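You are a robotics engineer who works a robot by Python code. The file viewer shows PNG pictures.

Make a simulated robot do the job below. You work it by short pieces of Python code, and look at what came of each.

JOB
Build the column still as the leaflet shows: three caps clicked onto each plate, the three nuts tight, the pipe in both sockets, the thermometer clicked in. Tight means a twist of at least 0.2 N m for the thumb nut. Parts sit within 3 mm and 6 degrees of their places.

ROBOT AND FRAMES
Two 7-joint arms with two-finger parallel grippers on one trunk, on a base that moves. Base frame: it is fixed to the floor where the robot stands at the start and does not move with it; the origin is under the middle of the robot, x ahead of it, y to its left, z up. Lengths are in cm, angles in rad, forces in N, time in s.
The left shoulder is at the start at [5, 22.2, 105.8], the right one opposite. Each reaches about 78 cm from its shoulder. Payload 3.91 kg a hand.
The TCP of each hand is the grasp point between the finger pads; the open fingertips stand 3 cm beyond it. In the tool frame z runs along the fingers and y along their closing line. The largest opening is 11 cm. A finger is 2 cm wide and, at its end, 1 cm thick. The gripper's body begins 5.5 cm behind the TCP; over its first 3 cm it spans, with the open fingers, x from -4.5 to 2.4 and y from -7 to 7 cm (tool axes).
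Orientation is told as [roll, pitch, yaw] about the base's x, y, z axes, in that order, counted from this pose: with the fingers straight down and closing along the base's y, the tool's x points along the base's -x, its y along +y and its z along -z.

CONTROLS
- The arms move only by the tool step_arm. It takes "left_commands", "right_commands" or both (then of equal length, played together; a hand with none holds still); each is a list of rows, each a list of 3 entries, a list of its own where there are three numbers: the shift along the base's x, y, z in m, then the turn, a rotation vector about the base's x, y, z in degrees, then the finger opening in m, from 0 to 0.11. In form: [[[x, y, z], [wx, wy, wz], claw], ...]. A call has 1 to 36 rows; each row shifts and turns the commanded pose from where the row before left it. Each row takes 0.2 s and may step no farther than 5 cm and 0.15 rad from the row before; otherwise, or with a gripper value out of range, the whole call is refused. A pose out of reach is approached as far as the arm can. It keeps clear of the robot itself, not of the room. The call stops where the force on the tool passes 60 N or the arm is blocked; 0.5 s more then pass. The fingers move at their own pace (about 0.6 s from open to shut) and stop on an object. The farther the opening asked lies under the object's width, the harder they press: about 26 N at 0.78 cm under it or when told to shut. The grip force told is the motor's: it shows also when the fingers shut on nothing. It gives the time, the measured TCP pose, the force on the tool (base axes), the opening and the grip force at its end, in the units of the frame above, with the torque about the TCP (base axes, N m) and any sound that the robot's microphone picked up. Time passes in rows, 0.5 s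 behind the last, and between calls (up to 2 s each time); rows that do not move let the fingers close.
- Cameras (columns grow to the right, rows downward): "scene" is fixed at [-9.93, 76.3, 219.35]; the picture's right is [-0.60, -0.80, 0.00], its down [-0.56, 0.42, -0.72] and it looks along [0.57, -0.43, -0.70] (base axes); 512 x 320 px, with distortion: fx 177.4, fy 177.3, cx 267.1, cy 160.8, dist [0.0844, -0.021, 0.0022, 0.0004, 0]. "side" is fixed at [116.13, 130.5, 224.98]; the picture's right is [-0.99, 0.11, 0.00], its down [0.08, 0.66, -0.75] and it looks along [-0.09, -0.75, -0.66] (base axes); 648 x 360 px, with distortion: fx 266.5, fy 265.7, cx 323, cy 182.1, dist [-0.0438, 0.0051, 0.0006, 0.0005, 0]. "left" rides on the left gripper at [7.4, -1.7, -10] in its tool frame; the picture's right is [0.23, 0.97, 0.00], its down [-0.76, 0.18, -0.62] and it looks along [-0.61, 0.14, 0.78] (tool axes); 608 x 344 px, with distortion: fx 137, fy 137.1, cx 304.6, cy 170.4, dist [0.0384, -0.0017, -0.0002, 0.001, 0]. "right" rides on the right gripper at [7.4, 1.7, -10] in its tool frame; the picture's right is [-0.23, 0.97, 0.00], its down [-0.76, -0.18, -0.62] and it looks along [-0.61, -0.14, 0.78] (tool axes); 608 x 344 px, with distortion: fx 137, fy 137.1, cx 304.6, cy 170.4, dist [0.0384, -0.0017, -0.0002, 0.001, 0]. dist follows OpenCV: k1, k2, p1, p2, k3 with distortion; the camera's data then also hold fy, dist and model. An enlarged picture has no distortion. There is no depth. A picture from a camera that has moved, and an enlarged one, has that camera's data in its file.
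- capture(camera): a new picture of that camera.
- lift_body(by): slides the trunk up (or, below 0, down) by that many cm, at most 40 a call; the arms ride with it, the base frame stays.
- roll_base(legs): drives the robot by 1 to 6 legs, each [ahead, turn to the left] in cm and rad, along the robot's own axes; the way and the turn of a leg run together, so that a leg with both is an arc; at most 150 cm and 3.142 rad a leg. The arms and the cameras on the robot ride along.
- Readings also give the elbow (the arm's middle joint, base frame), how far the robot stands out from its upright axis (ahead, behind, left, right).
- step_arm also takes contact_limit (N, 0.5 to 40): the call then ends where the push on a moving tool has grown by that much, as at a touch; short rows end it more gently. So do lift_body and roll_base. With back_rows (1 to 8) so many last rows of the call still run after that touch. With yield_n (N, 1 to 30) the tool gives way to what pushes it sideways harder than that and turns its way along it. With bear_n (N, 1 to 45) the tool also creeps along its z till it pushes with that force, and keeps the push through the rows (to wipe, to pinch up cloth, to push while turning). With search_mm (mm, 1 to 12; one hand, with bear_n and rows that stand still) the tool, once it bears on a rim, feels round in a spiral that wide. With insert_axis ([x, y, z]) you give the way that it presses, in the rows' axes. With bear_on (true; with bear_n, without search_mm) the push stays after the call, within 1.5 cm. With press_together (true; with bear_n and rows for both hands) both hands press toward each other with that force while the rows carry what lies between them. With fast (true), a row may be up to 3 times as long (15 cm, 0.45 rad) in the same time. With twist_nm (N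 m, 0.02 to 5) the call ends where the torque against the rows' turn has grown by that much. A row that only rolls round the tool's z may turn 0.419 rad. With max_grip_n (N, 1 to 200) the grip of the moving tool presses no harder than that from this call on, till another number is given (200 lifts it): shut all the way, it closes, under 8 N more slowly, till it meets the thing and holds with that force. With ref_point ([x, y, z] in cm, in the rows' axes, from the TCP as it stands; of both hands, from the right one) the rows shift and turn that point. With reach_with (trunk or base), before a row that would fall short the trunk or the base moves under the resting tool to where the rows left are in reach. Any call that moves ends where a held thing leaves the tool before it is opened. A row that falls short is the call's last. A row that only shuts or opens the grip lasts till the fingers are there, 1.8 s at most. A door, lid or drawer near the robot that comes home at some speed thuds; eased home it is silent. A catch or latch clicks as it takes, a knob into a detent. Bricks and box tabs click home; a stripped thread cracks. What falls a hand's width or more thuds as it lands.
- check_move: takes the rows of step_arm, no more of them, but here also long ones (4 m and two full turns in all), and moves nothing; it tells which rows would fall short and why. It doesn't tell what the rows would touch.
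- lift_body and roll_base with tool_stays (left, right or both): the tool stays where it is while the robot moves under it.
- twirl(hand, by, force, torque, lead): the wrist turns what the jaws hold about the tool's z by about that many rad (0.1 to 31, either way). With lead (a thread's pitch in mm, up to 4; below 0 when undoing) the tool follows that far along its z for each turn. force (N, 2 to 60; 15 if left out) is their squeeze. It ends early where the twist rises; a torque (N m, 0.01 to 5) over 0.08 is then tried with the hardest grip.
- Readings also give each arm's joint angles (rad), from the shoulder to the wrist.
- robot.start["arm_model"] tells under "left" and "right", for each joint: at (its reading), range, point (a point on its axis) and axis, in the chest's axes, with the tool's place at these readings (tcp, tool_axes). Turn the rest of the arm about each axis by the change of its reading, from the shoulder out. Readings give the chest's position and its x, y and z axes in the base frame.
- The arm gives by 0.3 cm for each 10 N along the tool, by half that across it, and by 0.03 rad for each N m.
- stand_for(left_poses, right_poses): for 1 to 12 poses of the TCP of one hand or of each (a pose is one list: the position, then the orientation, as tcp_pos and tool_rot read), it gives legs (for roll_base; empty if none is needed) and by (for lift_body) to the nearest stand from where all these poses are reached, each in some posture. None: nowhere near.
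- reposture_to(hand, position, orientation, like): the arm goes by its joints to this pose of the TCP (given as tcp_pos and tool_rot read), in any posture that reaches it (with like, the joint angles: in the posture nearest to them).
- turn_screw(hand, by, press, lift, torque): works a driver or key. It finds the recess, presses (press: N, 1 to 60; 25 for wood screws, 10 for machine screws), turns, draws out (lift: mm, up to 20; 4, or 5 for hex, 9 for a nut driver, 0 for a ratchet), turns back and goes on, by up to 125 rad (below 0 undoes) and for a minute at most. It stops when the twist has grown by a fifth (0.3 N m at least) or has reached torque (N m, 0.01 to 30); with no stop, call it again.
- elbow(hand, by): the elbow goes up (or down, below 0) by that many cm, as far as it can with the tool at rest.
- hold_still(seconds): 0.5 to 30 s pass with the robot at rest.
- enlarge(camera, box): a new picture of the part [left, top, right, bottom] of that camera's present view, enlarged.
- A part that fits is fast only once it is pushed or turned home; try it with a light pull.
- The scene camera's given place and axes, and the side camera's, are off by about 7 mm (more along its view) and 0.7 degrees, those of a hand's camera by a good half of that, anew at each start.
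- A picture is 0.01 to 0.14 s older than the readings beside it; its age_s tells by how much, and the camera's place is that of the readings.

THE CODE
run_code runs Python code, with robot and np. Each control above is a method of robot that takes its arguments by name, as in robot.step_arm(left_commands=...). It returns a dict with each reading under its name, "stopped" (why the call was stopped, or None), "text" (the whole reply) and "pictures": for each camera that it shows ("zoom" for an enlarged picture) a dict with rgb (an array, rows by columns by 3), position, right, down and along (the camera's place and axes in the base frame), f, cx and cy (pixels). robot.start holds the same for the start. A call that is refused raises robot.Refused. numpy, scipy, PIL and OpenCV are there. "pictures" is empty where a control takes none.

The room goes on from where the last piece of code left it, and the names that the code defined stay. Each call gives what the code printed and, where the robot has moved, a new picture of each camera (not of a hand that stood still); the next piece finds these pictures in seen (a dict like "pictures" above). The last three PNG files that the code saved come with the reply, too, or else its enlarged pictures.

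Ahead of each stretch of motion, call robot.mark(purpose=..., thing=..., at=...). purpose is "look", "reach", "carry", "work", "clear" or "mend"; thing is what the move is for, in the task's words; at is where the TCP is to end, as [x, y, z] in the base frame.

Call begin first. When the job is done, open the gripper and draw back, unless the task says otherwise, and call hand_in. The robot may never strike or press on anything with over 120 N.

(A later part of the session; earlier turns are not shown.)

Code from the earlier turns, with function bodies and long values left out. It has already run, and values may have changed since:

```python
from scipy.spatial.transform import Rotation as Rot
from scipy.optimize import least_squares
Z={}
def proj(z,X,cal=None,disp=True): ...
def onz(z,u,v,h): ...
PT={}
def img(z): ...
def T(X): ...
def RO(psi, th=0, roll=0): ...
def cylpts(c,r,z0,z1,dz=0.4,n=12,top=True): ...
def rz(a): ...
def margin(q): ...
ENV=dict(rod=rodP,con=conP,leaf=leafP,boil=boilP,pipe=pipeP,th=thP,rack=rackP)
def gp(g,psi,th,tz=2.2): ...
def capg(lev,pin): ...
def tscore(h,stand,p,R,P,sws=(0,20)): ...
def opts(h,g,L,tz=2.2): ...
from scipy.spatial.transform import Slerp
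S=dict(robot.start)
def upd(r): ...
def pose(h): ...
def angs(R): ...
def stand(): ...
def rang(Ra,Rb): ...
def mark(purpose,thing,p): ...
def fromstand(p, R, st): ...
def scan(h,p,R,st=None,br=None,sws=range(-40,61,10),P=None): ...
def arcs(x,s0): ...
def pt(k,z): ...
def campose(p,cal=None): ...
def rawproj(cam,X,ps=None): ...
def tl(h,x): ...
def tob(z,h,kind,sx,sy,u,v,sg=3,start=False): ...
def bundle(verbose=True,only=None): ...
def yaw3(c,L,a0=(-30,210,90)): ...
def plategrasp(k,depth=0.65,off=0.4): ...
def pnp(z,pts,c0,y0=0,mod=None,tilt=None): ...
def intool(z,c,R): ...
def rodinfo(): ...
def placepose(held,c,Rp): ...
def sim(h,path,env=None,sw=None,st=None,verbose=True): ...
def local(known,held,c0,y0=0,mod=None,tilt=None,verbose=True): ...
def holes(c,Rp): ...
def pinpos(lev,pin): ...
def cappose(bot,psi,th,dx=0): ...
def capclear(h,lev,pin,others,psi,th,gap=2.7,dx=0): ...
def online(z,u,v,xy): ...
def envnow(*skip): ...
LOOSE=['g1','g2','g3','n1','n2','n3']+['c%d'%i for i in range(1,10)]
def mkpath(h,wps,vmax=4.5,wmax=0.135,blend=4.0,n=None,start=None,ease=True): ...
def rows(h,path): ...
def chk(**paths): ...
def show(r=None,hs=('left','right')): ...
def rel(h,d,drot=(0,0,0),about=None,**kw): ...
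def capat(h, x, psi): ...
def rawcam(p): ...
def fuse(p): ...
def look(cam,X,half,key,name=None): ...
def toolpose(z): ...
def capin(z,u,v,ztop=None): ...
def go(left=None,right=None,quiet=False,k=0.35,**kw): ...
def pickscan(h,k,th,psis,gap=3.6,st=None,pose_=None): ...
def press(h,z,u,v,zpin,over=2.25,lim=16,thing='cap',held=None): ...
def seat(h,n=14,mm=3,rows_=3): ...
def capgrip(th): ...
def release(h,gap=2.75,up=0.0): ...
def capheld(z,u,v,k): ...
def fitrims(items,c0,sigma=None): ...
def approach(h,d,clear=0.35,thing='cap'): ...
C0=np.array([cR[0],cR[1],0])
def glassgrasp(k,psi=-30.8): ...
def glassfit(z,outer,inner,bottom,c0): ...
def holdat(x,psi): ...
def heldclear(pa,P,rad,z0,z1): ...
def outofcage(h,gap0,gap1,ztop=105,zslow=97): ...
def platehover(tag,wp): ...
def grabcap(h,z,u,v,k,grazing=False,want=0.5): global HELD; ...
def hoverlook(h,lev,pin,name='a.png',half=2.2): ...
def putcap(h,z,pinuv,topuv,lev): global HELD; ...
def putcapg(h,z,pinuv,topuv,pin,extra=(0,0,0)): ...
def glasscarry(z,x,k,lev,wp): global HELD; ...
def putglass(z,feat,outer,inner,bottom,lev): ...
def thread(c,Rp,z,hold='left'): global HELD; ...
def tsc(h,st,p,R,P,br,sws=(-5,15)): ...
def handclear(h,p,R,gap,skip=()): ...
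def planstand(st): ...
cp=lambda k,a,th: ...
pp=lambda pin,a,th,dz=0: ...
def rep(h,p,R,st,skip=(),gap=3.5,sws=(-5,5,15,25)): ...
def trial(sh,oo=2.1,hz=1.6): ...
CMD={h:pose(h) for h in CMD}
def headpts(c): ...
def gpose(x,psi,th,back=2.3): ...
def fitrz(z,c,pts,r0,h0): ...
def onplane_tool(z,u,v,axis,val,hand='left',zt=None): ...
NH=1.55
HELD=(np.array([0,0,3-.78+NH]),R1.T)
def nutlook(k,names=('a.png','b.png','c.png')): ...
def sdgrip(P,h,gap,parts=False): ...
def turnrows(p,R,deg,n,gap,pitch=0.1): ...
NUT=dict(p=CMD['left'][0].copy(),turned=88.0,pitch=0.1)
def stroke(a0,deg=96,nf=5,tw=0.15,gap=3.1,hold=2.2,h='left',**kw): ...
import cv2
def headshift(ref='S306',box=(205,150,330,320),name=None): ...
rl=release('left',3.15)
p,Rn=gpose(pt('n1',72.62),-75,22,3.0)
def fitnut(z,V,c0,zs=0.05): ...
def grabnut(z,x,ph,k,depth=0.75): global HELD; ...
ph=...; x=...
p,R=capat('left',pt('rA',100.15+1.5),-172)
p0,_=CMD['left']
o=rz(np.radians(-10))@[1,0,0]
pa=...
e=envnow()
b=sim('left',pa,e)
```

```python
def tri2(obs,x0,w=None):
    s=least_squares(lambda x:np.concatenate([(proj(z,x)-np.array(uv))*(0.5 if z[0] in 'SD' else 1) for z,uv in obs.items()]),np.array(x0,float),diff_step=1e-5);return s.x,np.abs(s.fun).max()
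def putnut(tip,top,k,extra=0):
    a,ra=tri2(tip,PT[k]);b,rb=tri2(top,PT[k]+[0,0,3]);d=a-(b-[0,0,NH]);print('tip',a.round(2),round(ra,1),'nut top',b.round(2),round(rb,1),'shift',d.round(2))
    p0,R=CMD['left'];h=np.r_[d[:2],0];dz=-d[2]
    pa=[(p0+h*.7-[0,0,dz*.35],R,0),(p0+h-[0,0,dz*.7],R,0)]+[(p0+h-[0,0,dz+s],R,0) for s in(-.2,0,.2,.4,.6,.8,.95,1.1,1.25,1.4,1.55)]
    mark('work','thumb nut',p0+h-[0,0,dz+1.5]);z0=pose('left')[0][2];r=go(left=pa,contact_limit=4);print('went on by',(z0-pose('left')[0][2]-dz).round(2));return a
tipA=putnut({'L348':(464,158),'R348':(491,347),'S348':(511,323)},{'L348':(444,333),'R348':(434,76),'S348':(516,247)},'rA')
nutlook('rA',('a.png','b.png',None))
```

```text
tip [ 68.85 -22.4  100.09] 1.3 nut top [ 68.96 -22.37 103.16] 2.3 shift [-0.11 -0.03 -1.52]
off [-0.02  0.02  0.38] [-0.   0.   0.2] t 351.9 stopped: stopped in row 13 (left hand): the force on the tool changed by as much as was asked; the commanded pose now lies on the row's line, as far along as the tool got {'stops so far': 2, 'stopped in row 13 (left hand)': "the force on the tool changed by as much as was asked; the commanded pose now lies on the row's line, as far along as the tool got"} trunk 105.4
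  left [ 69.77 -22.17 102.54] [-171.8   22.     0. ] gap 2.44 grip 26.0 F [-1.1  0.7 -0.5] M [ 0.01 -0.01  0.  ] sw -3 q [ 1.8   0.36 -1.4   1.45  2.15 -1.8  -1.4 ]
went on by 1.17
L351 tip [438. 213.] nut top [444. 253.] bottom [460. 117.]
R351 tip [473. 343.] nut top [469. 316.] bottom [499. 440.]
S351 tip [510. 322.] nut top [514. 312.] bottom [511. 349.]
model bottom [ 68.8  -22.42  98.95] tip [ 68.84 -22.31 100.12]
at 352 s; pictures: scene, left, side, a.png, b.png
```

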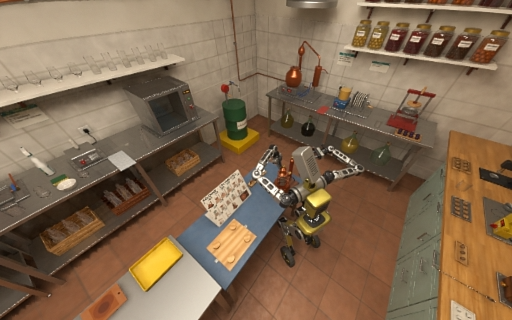

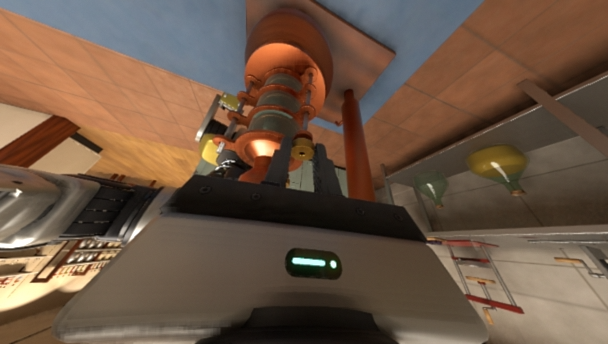

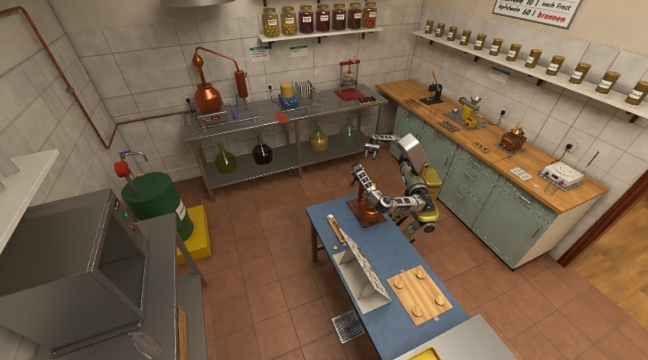

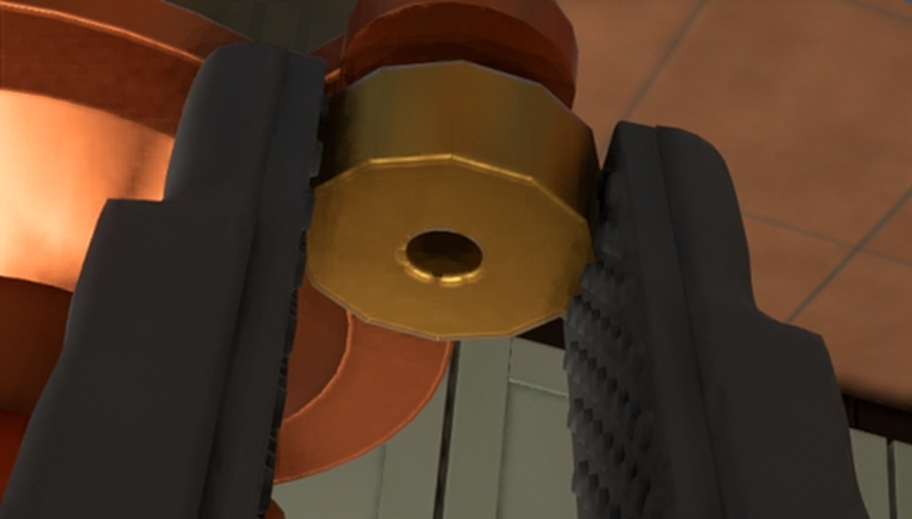

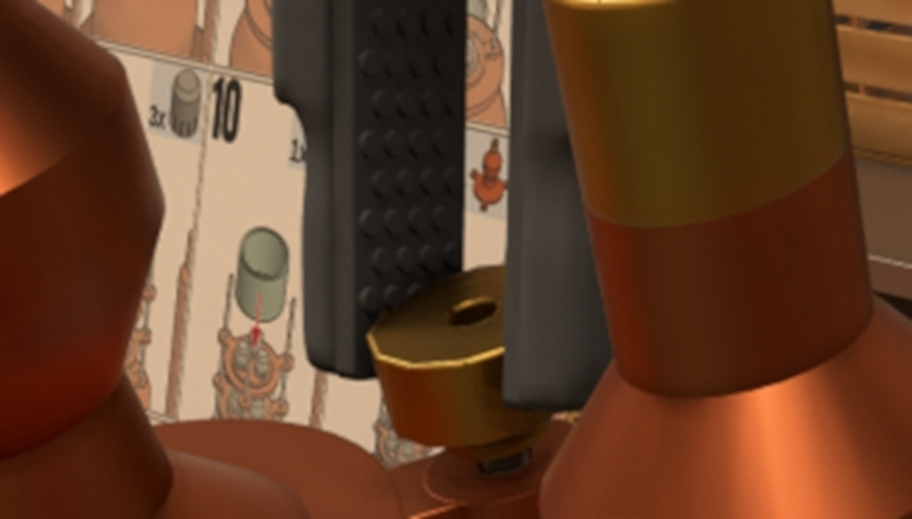

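```python
def upright(a0,depth=0.72,push=0.1):
    m,M=pose('left');top=m+M@(HELD[0]+HELD[1]@[0,0,NH]);p=top+[0,0,3-depth];NUT.update(p=p.copy(),turned=0.0)
    pc,Rc=CMD['left'];R1=RO(a0);tip0=pc+Rc[:,2]*3;tip1=p-[0,0,3]
    sl=Slerp([0,1],Rot.from_matrix([Rc,R1]));n=int(np.ceil(rang(Rc,R1)/.12))+1;pa=[(pc,Rc,3.15)]
    for s in np.linspace(0,1,n+1)[1:]:
        s=s*s*(3-2*s)*.4+s*.6;Q=sl(s).as_matrix();pa.append((tip0+(tip1-tip0)*s-Q[:,2]*3,Q,3.15))
    pa+=[(p,R1,3.15),(p,R1,2.15),(p-[0,0,push],R1,2.15)]+turnrows(p-[0,0,push],R1,-90,5,2.15)
    print('clear',round(min(sdgrip((ENV['headon']-q)@Q,'left',g).min() for q,Q,g in pa),2),'axis',p.round(2))
    return pa
pa=upright(-166)
if chk(left=pa):
    r=go(left=pa,twist_nm=0.2);NUT['turned']=90;nutlook('rA',('a.png','b.png','c.png'))
```

```text
clear 0.48 axis [ 68.66 -22.34 102.79]
every row is in reach
off [ 0.19 -0.04  0.14] [-0.3 -0.1 -0.3] t 355.8 stopped: None {'stops so far': 2} trunk 105.4
  left [ 68.85 -22.38 102.8 ] [103.7  -0.3  -0.1] gap 2.46 grip 9.8 F [ 0.7 -0.1  2. ] M [0.06 0.02 0.02] sw 1 q [ 1.86  0.32 -1.38  1.66  1.88 -1.82 -2.7 ]
L355 tip [446. 245.] nut top [443. 280.] bottom [460. 130.]
R355 tip [464. 333.] nut top [451. 305.] bottom [512. 419.]
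S355 tip [510. 322.] nut top [510. 317.] bottom [514. 337.]
model bottom [ 68.94 -22.78  99.04] tip [ 68.84 -22.31 100.12]
at 356 s; pictures: scene, left, side, a.png, b.png, c.png
```

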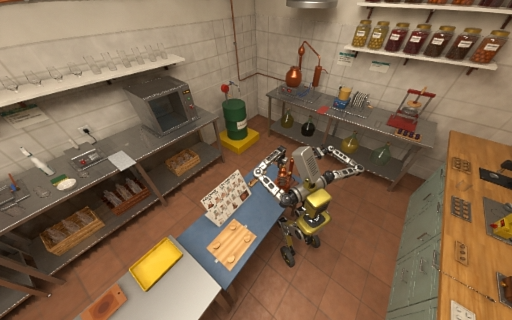

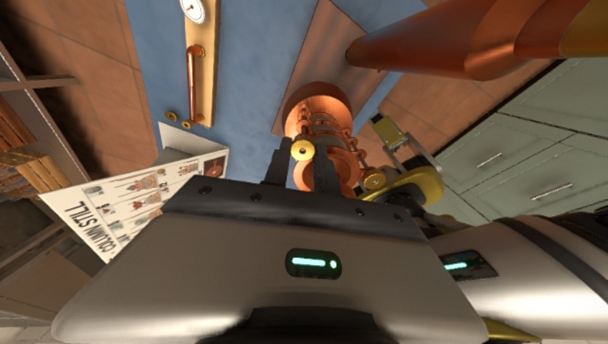

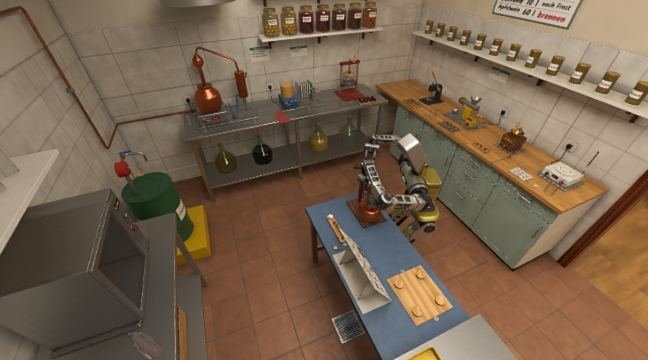

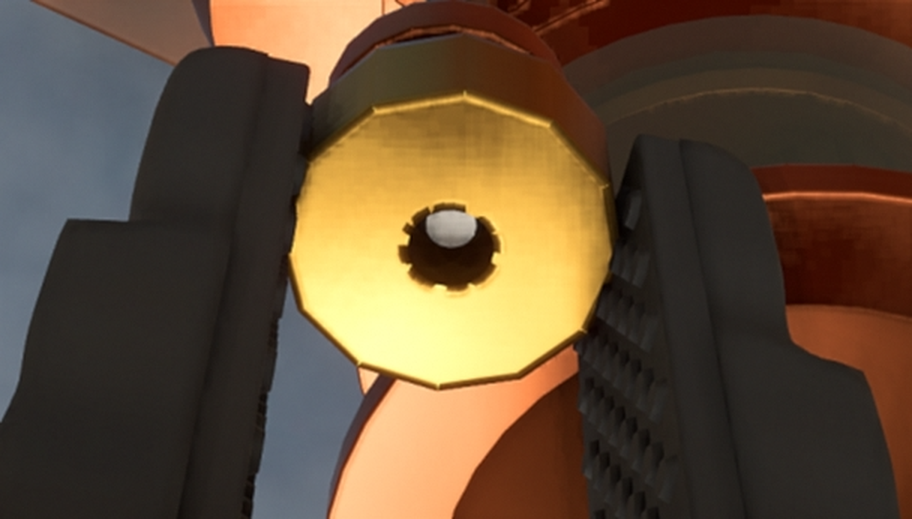

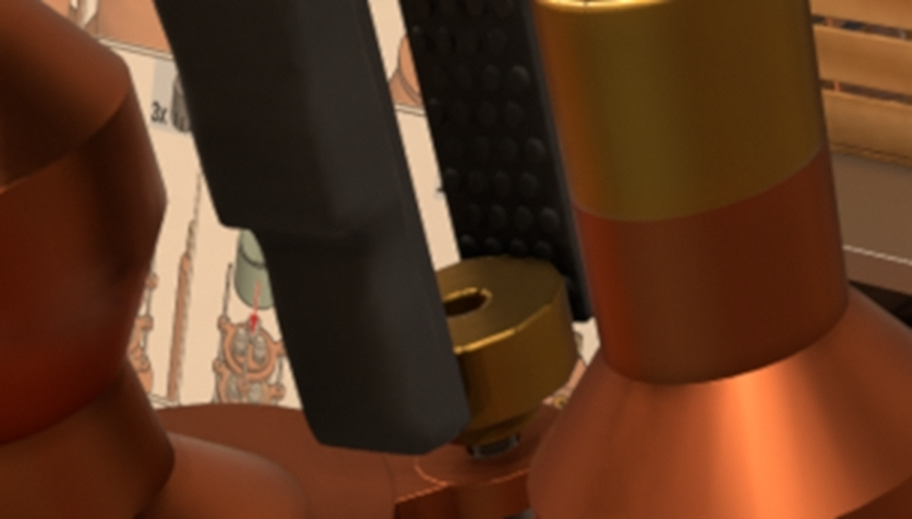

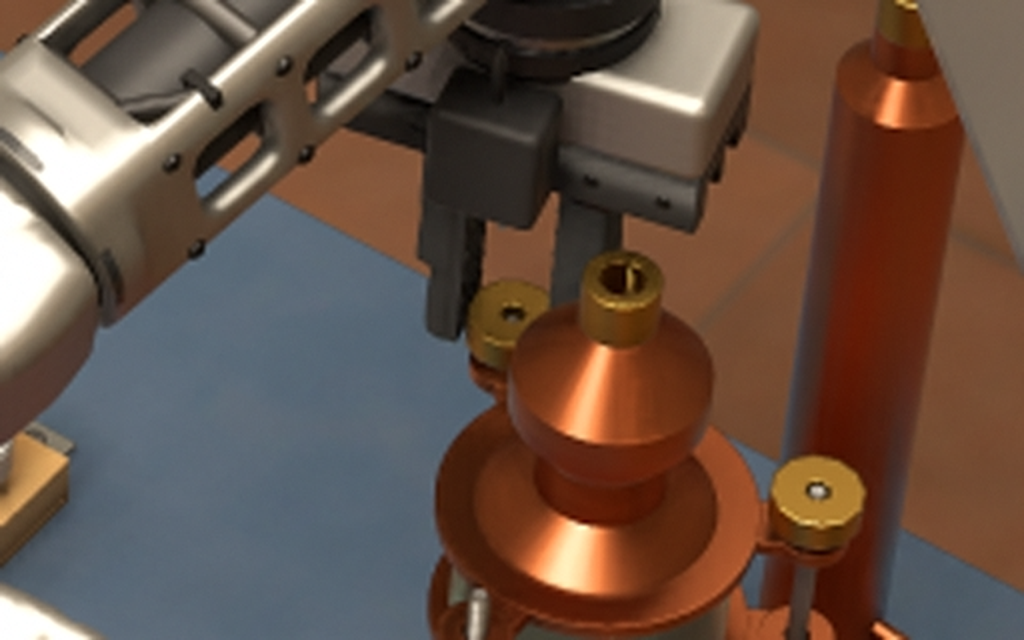

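```python
z='L355';x,ph=fitnut(z,[(372,106),(465,92),(552,121),(609,186),(613,256),(584,332),(521,378),(439,388),(358,364),(300,311),(289,256),(309,160)],pt('rA',100.4),zs=0.3)
t,Rt=toolpose(z);print('nut in tool',((x-t)@Rt).round(2),(x-t).round(2))
HELD=(np.array([0,0,3-.7+NH]),RO(0).T)
def headshift(k,ref,box,name=None):
    n='S%d'%S['time_s']+'h';look('scene',pt(k,101.2),3,n,name)
    A=np.array(img(ref)).astype(np.float32);Bm=np.array(img(n)).astype(np.float32);x0,y0,x1,y1=box
    m=cv2.matchTemplate(Bm[y0-30:y1+30,x0-30:x1+30],A[y0:y1,x0:x1],cv2.TM_CCOEFF_NORMED);j,i=np.unravel_index(m.argmax(),m.shape);i=int(np.clip(i,1,59));j=int(np.clip(j,1,59))
    sx=(m[j,i-1]-m[j,i+1])/(2*(m[j,i-1]-2*m[j,i]+m[j,i+1]));sy=(m[j-1,i]-m[j+1,i])/(2*(m[j-1,i]-2*m[j,i]+m[j+1,i]))
    return np.round([i-30+sx,j-30+sy,m.max()],2)
m=pose('left')[0];NUT['p']=np.r_[(np.array([68.66,-22.34])+m[:2]+(x-t)[:2])/2,102.72];print(NUT['p'])
for i in range(15):
    r=stroke(-164,92,nf=4,hold=2.15);hs=headshift('rA','S355',(575,245,670,350))
    if np.abs(hs[:2]).max()>1: print('head',hs)
    if r['stopped'] or np.linalg.norm(S['left_wrist_force'])>8 or T(S['left_wrist_torque'])[2]>0.11 or np.abs(hs[:2]).max()>2.5: break
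nutlook('rA',('a.png','b.png','c.png'))
```

```text
nut [ 68.8  -22.34 100.21] corner phase 21.9 res 8.8
nut in tool [-0.16  0.04  2.57] [-0.07  0.13 -2.57]
[ 68.717 -22.294 102.72 ]
t 359.2 did 92 total 182 [ 68.89 -22.39 102.67] gap 2.46 grip 9.6 F [ 1.2 -3.6 -0.5] M [-0.05 -0.02  0.04] None None
t 362.4 did 92 total 274 [ 68.87 -22.4  102.66] gap 2.46 grip 10.4 F [-0.9  0.4  0.1] M [-0.03 -0.01  0.03] None None
t 365.9 did 92 total 366 [ 68.73 -22.37 102.65] gap 2.46 grip 10.0 F [ 2.  -2.9  0.1] M [-0.08 -0.01  0.05] None None
t 369.2 did 92 total 458 [ 68.78 -22.36 102.44] gap 2.46 grip 11.0 F [ 1.2 -3.4 -0.6] M [-0.02 -0.09  0.07] None None
t 372.6 did 92 total 550 [ 68.77 -22.32 102.63] gap 2.46 grip 10.7 F [ 1.6 -2.4  0.3] M [-0.09 -0.06  0.02] None None
t 375.8 did 92 total 642 [ 68.82 -22.34 102.47] gap 2.46 grip 10.1 F [ 2.4 -2.2 -0.5] M [-0.02 -0.    0.03] None None
t 379.2 did 92 total 733 [ 68.77 -22.32 102.4 ] gap 2.46 grip 10.3 F [ 3.1 -1.  -0.1] M [-0.08 -0.08  0.04] None None
t 382.6 did 92 total 825 [ 68.84 -22.34 102.48] gap 2.46 grip 10.0 F [ 4.1 -1.5  1.5] M [-0.08 -0.07  0.04] None None
t 386.1 did 92 total 917 [ 68.86 -22.38 102.43] gap 2.46 grip 9.7 F [ 1.9 -2.6  0.4] M [-0.04  0.01  0.02] None None
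t 389.4 did 92 total 1009 [ 68.79 -22.32 102.25] gap 2.46 grip 10.1 F [1.5 0.4 0.1] M [ 0.12 -0.11  0.  ] None None
t 392.8 did 92 total 1101 [ 68.78 -22.27 102.38] gap 2.46 grip 10.2 F [ 4.2 -0.3  3. ] M [-0.06 -0.02  0.05] None None
t 397.0 did 92 total 1193 [ 68.82 -22.38 102.38] gap 2.46 grip 10.3 F [ 3.5 -0.9  2.6] M [ 0.01 -0.02  0.01] None None
t 400.6 did 92 total 1285 [ 68.85 -22.27 102.26] gap 2.46 grip 10.1 F [ 3.2 -1.4 -0.4] M [-0.02 -0.01  0.01] None None
t 404.0 did 92 total 1376 [ 68.85 -22.22 102.26] gap 2.46 grip 10.1 F [2.6 0.8 0.2] M [0.06 0.02 0.08] None None
t 407.1 did 92 total 1468 [ 68.84 -22.25 102.24] gap 2.46 grip 10.6 F [ 3.6 -1.   0.2] M [ 0.01 -0.01  0.07] None None
L407 tip [455. 280.] nut top [449. 257.] bottom [451. 153.]
R407 tip [482. 344.] nut top [493. 357.] bottom [522. 478.]
S407 tip [510. 322.] nut top [509. 324.] bottom [505. 361.]
model bottom [ 68.92 -22.38  98.4 ] tip [ 68.84 -22.31 100.12]
at 407 s; pictures: scene, left, side, a.png, b.png, c.png
```

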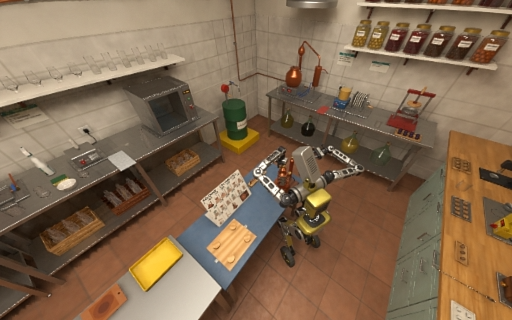

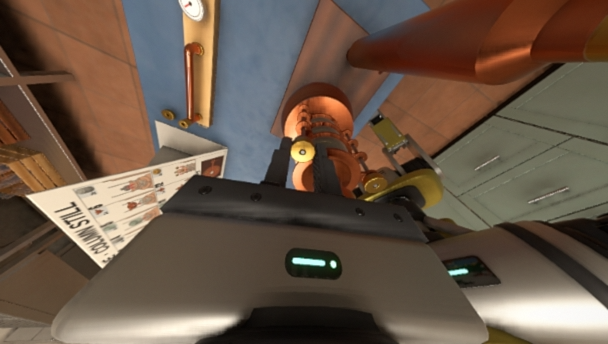

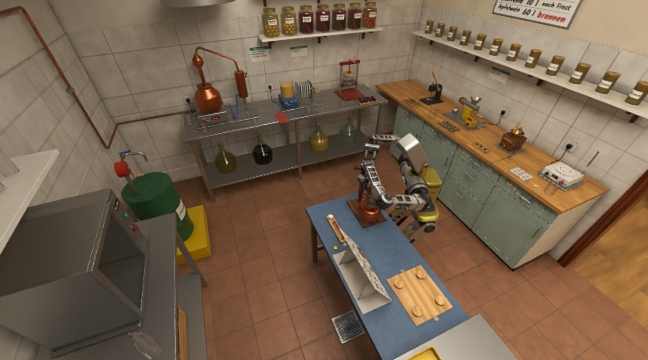

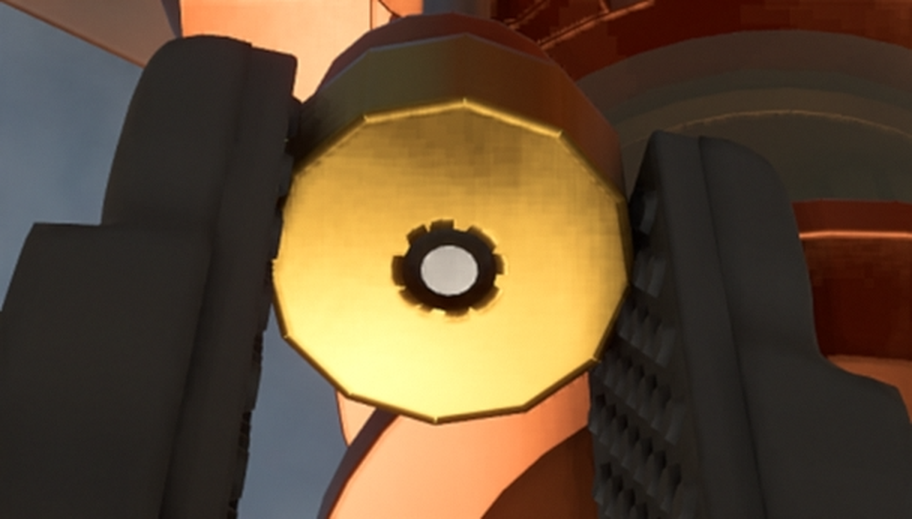

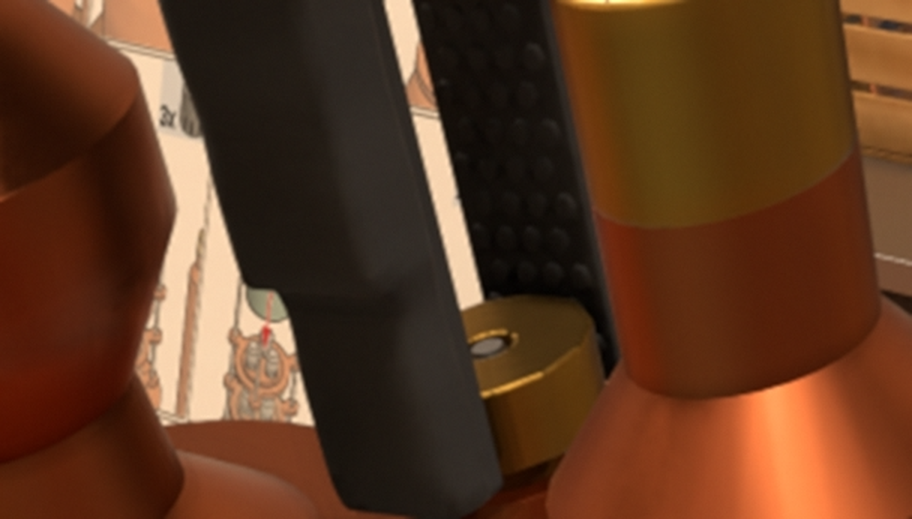

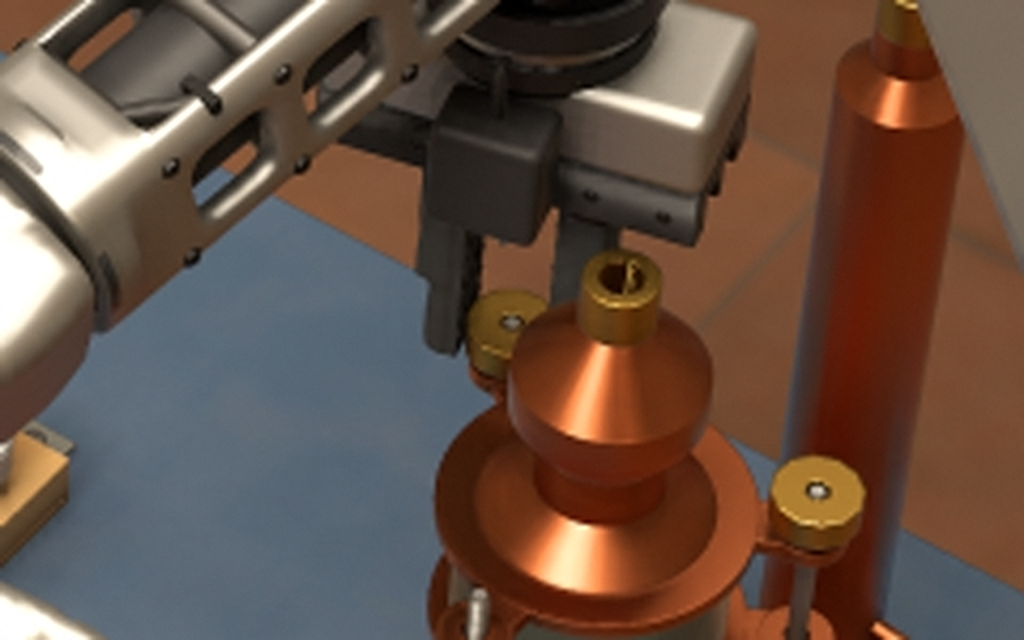

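```python
x3,ph3=fitnut('Ln3',[(237,305),(288,231),(385,171),(499,139),(599,150),(653,203),(645,277),(582,350),(486,402),(385,424),(296,414),(240,372)],pt('n3',73.33))
print(PT['n3'],[(k,PT[k].round(1)) for k in PT if k.lower().startswith('l')])
L=ENV['leaf'];print(L.min(0),L.max(0),len(L))
look('side',np.array([97,2,86.]),16,'Dlf','a.png');look('left',np.array([99,1,80.]),16,'Llf','b.png')
edge=L[L[:,1]<L[:,1].min()+.2]
from PIL import ImageDraw
for z,nm in(('Dlf','a.png'),('Llf','b.png')):
    im=img(z);d=ImageDraw.Draw(im)
    for q in proj(z,edge): d.ellipse([q[0]-2,q[1]-2,q[0]+2,q[1]+2],fill=(255,0,0))
    im.save(nm)
ENV['nutA']=cylpts(PT['rA'],1.35,98.6,100.1);e_all=envnow();Pa=np.vstack(list(e_all.values()));st=stand()
for a in(30,37,44,51):
    for th in(14,17,20): print('n3',a,th,end=' ');rep('left',*gpose(np.r_[x3[:2],72.65],a,th,3.0),st,skip=('n3',),gap=3.8,sws=(5,15))
```

```text
nut [99.64 -1.51 73.39] corner phase 5.8 res 1.2
[99.513 -1.467 73.345] [('Lf1', array([99.5,  2.6, 98.4])), ('Lf2', array([99.3, 44.6, 98.4])), ('Lf4', array([84.1, 44.5, 72.6]))]
[84.   2.5 72.4] [103.   44.5  98.4] 1144
n3 30 14 hand 1.8 leaf cam-table 10.5 d=54 5:0.73(j6)/2 15:0.71(j3)/2
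n3 30 17 hand 2.0 leaf cam-table 9.9 d=53 5:0.74(j6)/2 15:0.71(j3)/2
n3 30 20 hand 2.0 pipe cam-table 9.3 d=52 5:0.74(j6)/3 15:0.70(j3)/3
n3 37 14 hand 2.3 leaf cam-table 10.5 d=54 5:0.70(j6)/2 15:0.72(j3)/2
n3 37 17 hand 2.3 pipe cam-table 9.9 d=54 5:0.70(j6)/3 15:0.71(j3)/3
n3 37 20 hand 1.8 pipe cam-table 9.3 d=53 5:0.70(j6)/3 15:0.71(j3)/4
n3 44 14 hand 2.5 pipe cam-table 10.5 d=55 5:0.68(j6)/2 15:0.72(j3)/2
n3 44 17 hand 2.0 pipe cam-table 9.9 d=54 5:0.67(j6)/3 15:0.71(j3)/3
n3 44 20 hand 1.5 pipe cam-table 9.3 d=54 5:0.66(j6)/4 15:0.71(j3)/4
n3 51 14 hand 2.0 pipe cam-table 10.5 d=55 5:0.65(j6)/2 15:0.72(j6)/2
n3 51 17 hand 1.6 pipe cam-table 9.9 d=55 5:0.64(j6)/3 15:0.71(j6)/3
n3 51 20 hand 1.1 pipe cam-table 9.3 d=55 5:0.63(j6)/4 15:0.70(j6)/4
at 407 s; pictures: a.png, b.png
```

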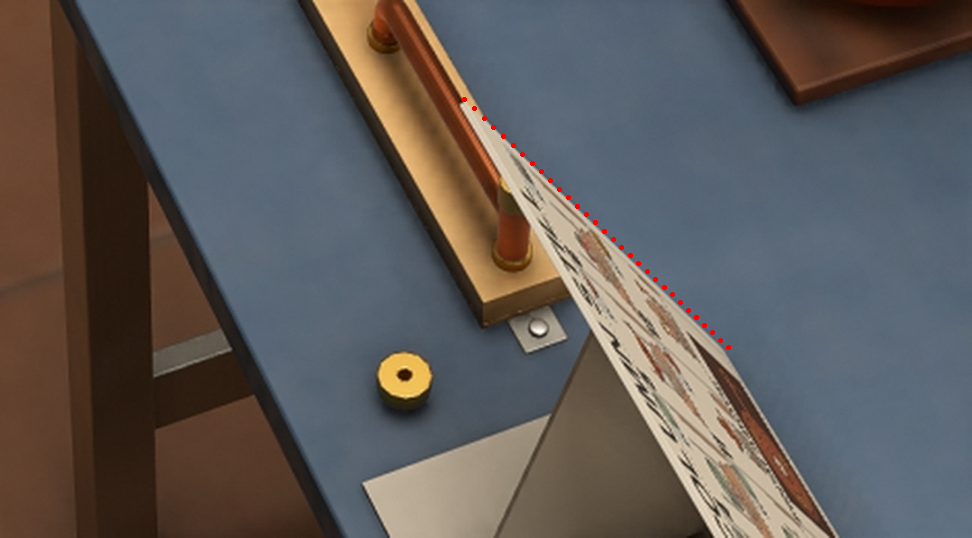

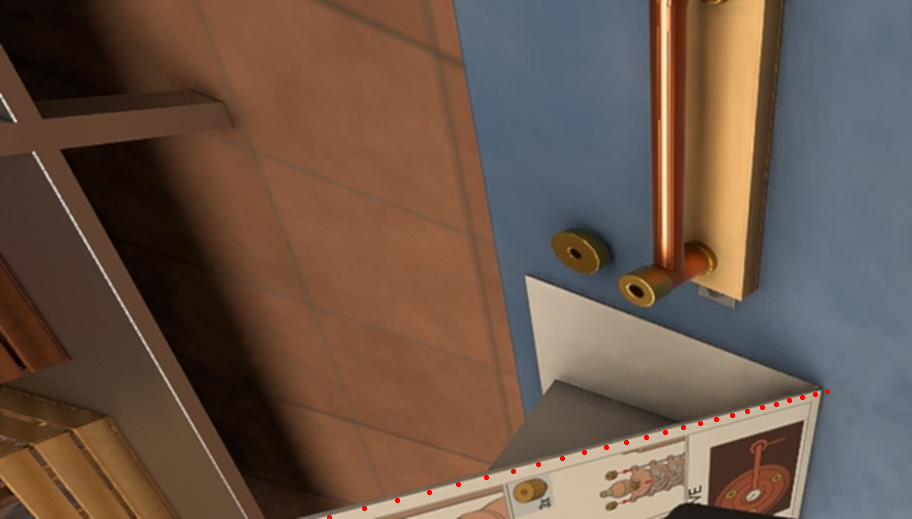

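```python
rl=release('left',3.15);p0,R=CMD['left'];o=rz(np.radians(-25))@[1,0,0]
p,Rn=gpose(np.r_[x3[:2],72.65],41,17,3.0);p=p+[0,0,.35]
def viaroll(wa,wb,start,wroll=0.27):
    A=mkpath('left',wa,wmax=wroll,blend=3,start=start,ease=False);Bp=mkpath('left',wb,blend=4,start=A[-1],ease=False);return A+Bp
wa=[(p0+[0,0,.5],R,3.15,.5),(p0+o*.6+[0,0,2.2],R,3.15,1.7),(p0+o*4+[0,0,4],RO(-215),3.4),(np.array([79,-20,105.]),RO(-125),3.8),(np.array([86,-14.5,101.]),RO(-20),3.8)]
wb=[(p+[-3.5,-7,16],RO(30,15),3.8),(p+[-.4,-1.2,4],Rn,3.8,3),(p+[0,0,.4],Rn,3.8,1.6),(p,Rn,3.8,.4)]
pa=viaroll(wa,wb,rl[-1])
e=envnow('n3');b=sim('left',pa,e);print(len(pa),{k:round(float(min(sdgrip((P-q)@Q,'left',g).min() for q,Q,g in pa[2:])),1) for k,P in e.items()})
print([(round(x[2][0]),round(float(x[3][0]),1)) for x in b])
ok=chk(left=pa)
```

```text
left rows 33 unreachable 0; joint margin 0.14 [ 1.93  0.27 -1.41  1.4   1.89 -1.87 -1.9 ] sw 2; arm clear 2.9 leaf ; hand clear 0.2 nutA
33 {'rod': 2.1, 'con': 6.7, 'leaf': 1.8, 'boil': 17.7, 'pipe': 2.2, 'th': 14.1, 'rack': 3.8, 'board': 52.0, 'col': 8.3, 'headon': 2.7, 'nutC': 8.0, 'nutA': 2.0}
[(9, 0.2), (10, 1.0), (11, 2.0), (12, 2.6), (12, 3.3), (13, 4.0), (13, 4.7), (14, 5.3), (14, 5.8), (15, 6.3), (15, 6.8), (15, 7.5), (16, 8.5), (16, 9.7), (17, 10.8), (18, 11.8), (18, 12.5), (19, 12.9), (19, 12.7), (19, 12.9), (19, 12.5), (18, 11.1), (17, 9.9), (15, 8.6), (14, 7.3), (12, 5.6), (10, 3.7), (8, 2.9), (6, 2.3), (5, 1.9), (4, 1.8), (3, 2.2), (3, 2.2)]
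every row is in reach
at 407 s; pictures: scene, side
```

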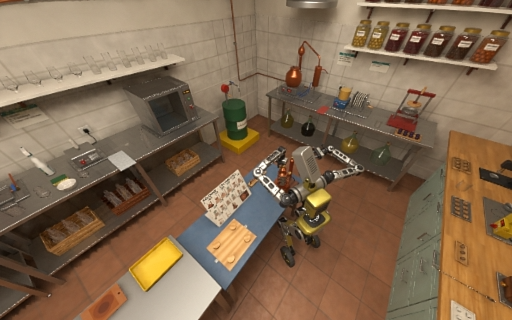

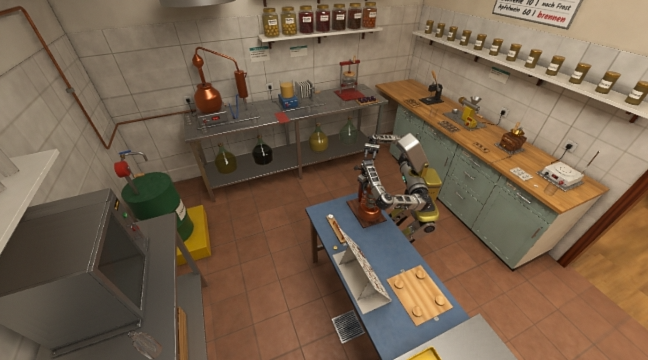

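```python
wb=[(p+[-3.0,-8,16],RO(30,16),3.8),(p+[0,-2.0,4.5],Rn,3.8,3),(p+[0,-.1,.5],Rn,3.8,1.6),(p,Rn,3.8,.4)]
pa=viaroll(wa,wb,rl[-1]);b=sim('left',pa,e);print(len(pa),[(round(x[2][0]),round(float(x[3][0]),1)) for x in b[-10:]])
if chk(left=rl[:1]+pa):
    mark('clear','thumb nut',p0+[0,0,3]);go(left=rl[:1],quiet=True)
    mark('reach','thumb nut',p)
    try: r=go(left=pa)
    except robot.Refused as ex: print('refused',ex)
    else:
        n=str(int(S['time_s']));look('left',pt('n3',72.8),2.5,'L'+n,'a.png');print(n,proj('L'+n,x3));look('side',np.array([97,0,86.]),14,'Dlf2','b.png')
```

```text
left rows 34 unreachable 0; joint margin 0.14 [ 1.93  0.27 -1.41  1.4   1.89 -1.87 -1.9 ] sw 2; arm clear 2.9 leaf ; hand clear 0.2 nutA
34 [(14, 8.2), (13, 6.4), (11, 4.5), (9, 3.4), (7, 3.3), (6, 2.8), (5, 2.2), (4, 2.1), (3, 2.2), (3, 2.2)]
every row is in reach
refused row 3 steps farther than a row can; nothing moved
at 408 s; pictures: scene, left, side
```

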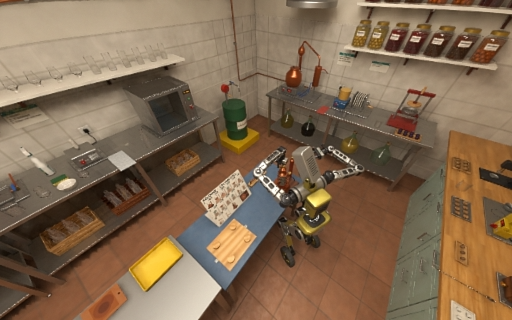

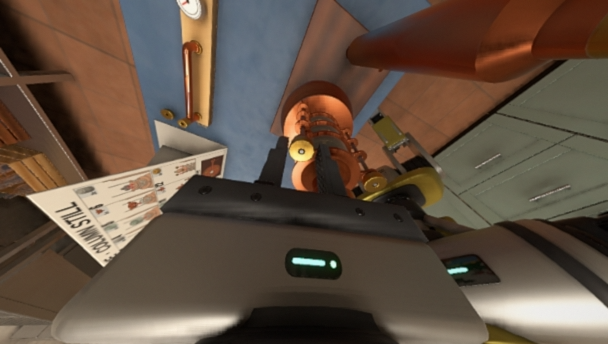

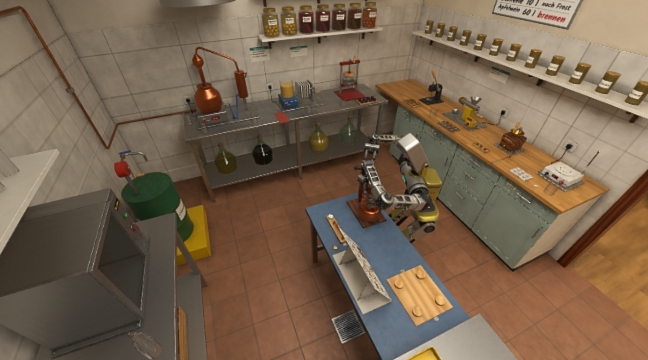

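```python
pa=viaroll(wa,wb,None,wroll=0.146);print(len(pa));A=mkpath('left',wa,wmax=0.146,blend=3,ease=False);print(len(A))
k=len(pa)-16
if chk(left=pa[:k]):
    r=go(left=pa[:k],k=0)
    Bp=pa[k:]
    if chk(left=Bp):
        r=go(left=Bp)
        n=str(int(S['time_s']));look('left',pt('n3',72.8),2.5,'L'+n,'a.png');print(n,proj('L'+n,x3));look('side',np.array([97,0,86.]),14,'Dlf2','b.png')
```

```text
47
31
every row is in reach
off [-0.07  0.01 -0.15] [-0.1  0.2  0.4] t 414.3 stopped: None {'stops so far': 2} trunk 105.3
  left [ 85.93 -14.49 100.85] [-19.6  -0.2  -0.2] gap 3.74 grip 0.1 F [-0.1 -1.4  0.1] M [ 0.   -0.03  0.01] sw 28 q [ 2.14  0.43 -2.06  1.24  2.13 -1.55  0.7 ]
every row is in reach
off [ 0.08  0.05 -0.17] [-0.3  0.1  0.3] t 417.9 stopped: None {'stops so far': 2} trunk 105.5
  left [99.06 -2.03 75.7 ] [41.3 16.8 -0.2] gap 3.74 grip 0.1 F [-0.7  0.6 -0.3] M [0.01 0.02 0.02] sw 28 q [ 1.59  0.5  -2.12  0.94  1.6  -1.13  1.58]
417 [387.034 264.358]
at 418 s; pictures: scene, left, side, a.png, b.png
```

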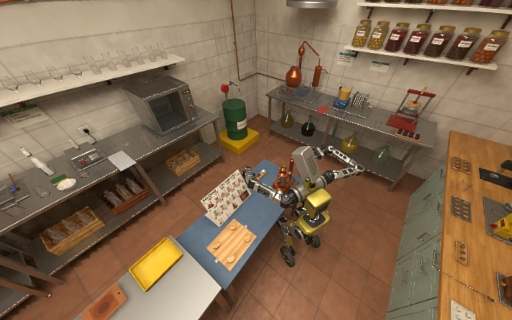

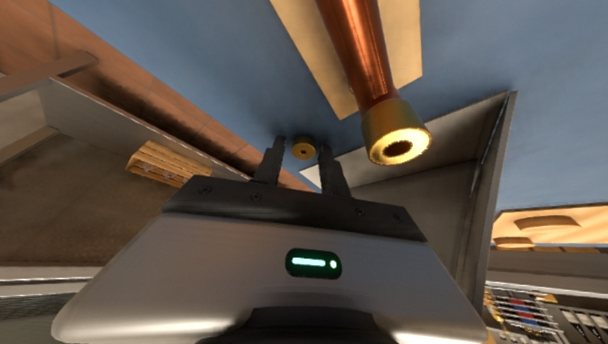

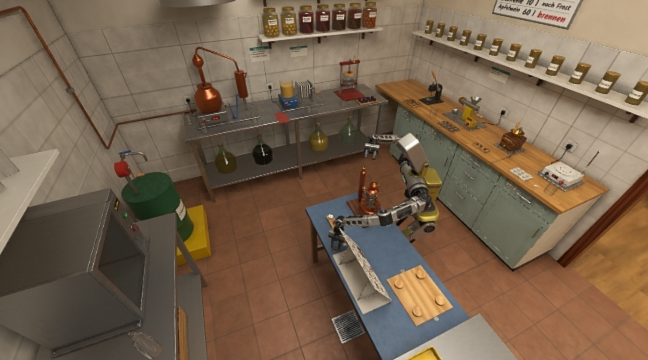

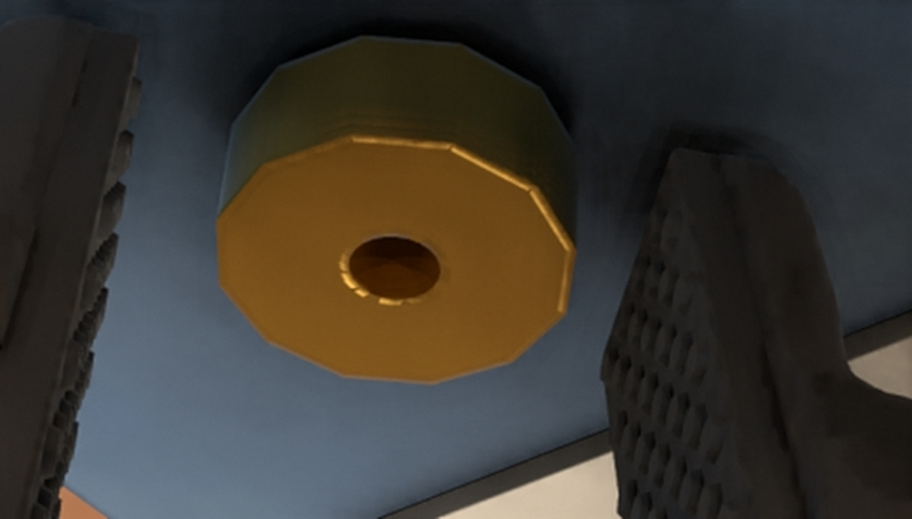

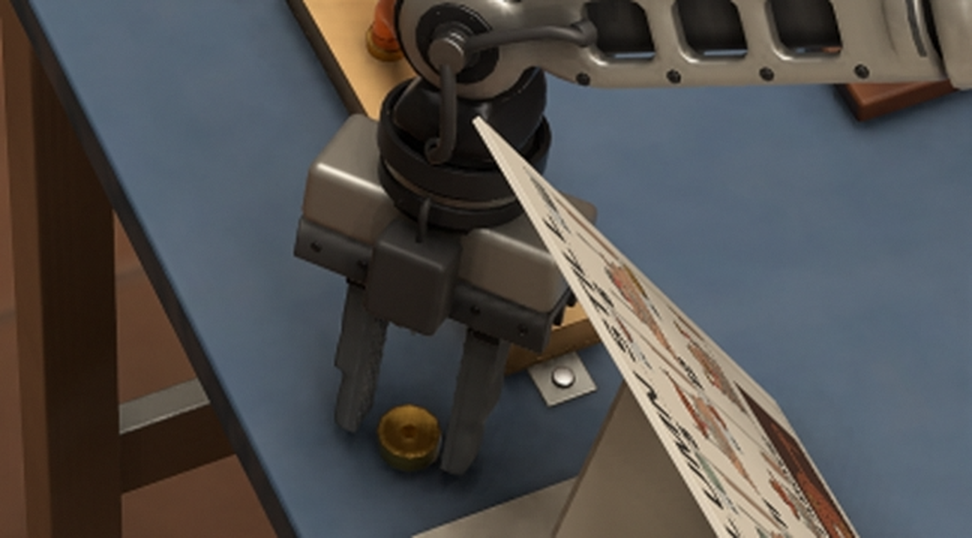

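```python
look('left',np.array([92.1,-4.9,79.5]),2.2,'Lpp3','b.png')
x,ph=fitnut('L417',[(217,217),(262,165),(352,136),(451,142),(535,186),(574,249),(566,314),(512,363),(434,384),(345,377),(268,342),(221,284)],np.r_[x3[:2],73.33])
cur=angs(toolpose('L417')[1])[0];da=(ph+15-(cur+90)+15)%30-15;print('full turn',da)
grabnut('L417',x,ph-da+np.clip(da,-6,6),'n3')
p,R=capat('left',pt('rB',100.15+1.5),-52);p0,R_=CMD['left'];o=rz(np.radians(70))@[1,0,0]
pa=mkpath('left',[(p0+[0,-.2,1.2],None,None,1),(p0+[0,-2.2,5],None,None,2.5),(p0+[-3,-8,16],RO(30,17)),(np.array([82,-8,101.]),RO(-15,17)),(p+[6,4,3.5],RO(-48,17)),(p+o*.8+[0,0,1.5],R,None,2.5),(p,R,None,1.3)],blend=4)
e=envnow();b=sim('left',pa,e);print(len(pa),p,{k:round(float(min(sdgrip((P-q)@Q,'left',2.6).min() for q,Q,g in pa[1:])),1) for k,P in e.items()},heldclear(pa,np.vstack([ENV['rod'],ENV['headon'],ENV['pipe']]),1.35,0,NH))
print('seated',sdgrip((ENV['headon']-p+[0,0,2.7])@R,'left',3.2).min(),[(round(x[2][0]),round(x[3][0])) for x in b])
ok=chk(left=pa)
```

```text
nut [99.67 -1.39 73.32] corner phase 5.9 res 2.0
full turn 9.595343985951374
turn 6.0 shift [ 0.04  0.09 -0.19]
off [-0.03 -0.18 -0.05] [ 0.1  0.2 -0.3] t 419.2 stopped: None {'left_mean force': [0.39, 0.21, 0.07], 'right_mean force': [0.04, 0.2, 0.28], 'stops so far': 2} trunk 105.5
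  left [99.02 -2.15 75.57] [46.7 16.9  0.2] gap 2.6 grip 26.0 F [ 0.4 -0.5  0.9] M [ 0.01 -0.02  0.02] sw 28 q [ 1.57  0.48 -2.11  0.9   1.61 -1.17  1.66]
held [0.23 0.01 3.77]
left rows 22 unreachable 0; joint margin 0.23 [ 2.74  0.8  -2.13  2.09  2.23 -1.31  0.61] sw 28; arm clear 3.4 leaf ; hand clear 1.8 headon
22 [ 63.262 -12.591 105.322] {'rod': 2.4, 'con': 16.7, 'leaf': 2.2, 'boil': 17.8, 'pipe': 2.1, 'th': 13.9, 'rack': 3.8, 'board': 52.5, 'col': 8.4, 'headon': 1.2, 'nutC': 7.1, 'nutA': 8.4} 1.5500000000000114
seated 1.2306421610405656 [(3, 2), (4, 2), (5, 3), (7, 3), (10, 4), (13, 6), (16, 8), (18, 10), (18, 11), (17, 11), (16, 10), (16, 10), (16, 11), (16, 9), (17, 9), (18, 9), (19, 8), (18, 6), (17, 4), (16, 2), (15, 2), (14, 2)]
every row is in reach
at 419 s; pictures: scene, left, side, b.png
```

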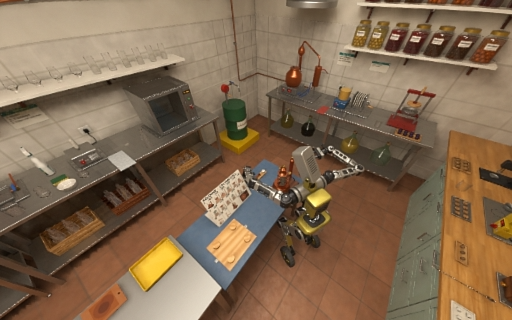

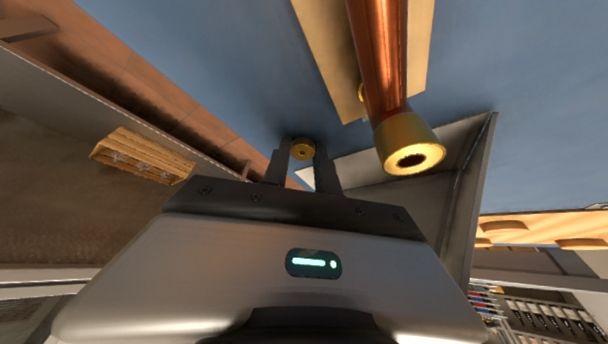

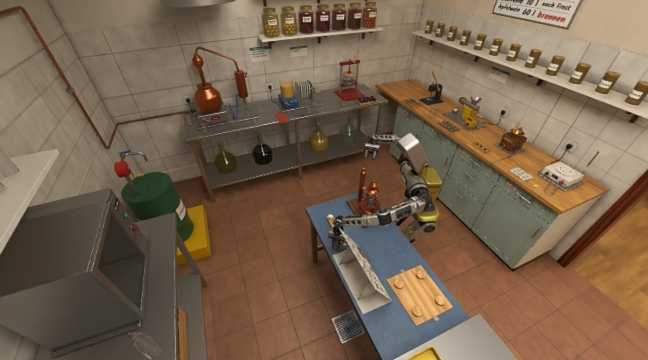

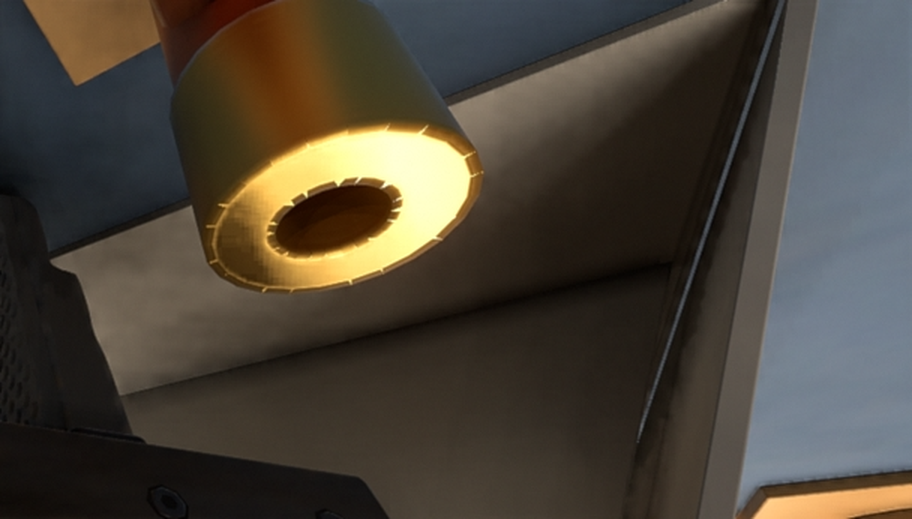

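```python
mark('carry','thumb nut',p-[0,0,2.7]);r=go(left=pa);nutlook('rB')
n=str(int(S['time_s']));look('side',pt('rB',101.2),3,'D'+n)
```

```text
off [-0.13  0.11 -0.04] [-0.1 -0.1 -0.1] t 424.1 stopped: None {'stops so far': 2} trunk 105.2
  left [ 63.13 -12.48 105.28] [-52.1  17.   -0.1] gap 2.6 grip 25.9 F [ 0.5  0.1 -0.3] M [ 0.01  0.01 -0.03] sw 20 q [ 2.37  0.75 -1.65  2.24  2.08 -1.4   0.94]
L424 tip [443. 142.] nut top [428. 314.] bottom [438. 214.]
R424 tip [475. 335.] nut top [356.  87.] bottom [412. 219.]
S424 tip [511. 336.] nut top [518. 269.] bottom [515. 306.]
model bottom [ 63.68 -13.11 101.55] tip [ 63.8  -13.27 100.09]
at 424 s; pictures: scene, left, side, a.png, b.png, c.png
```

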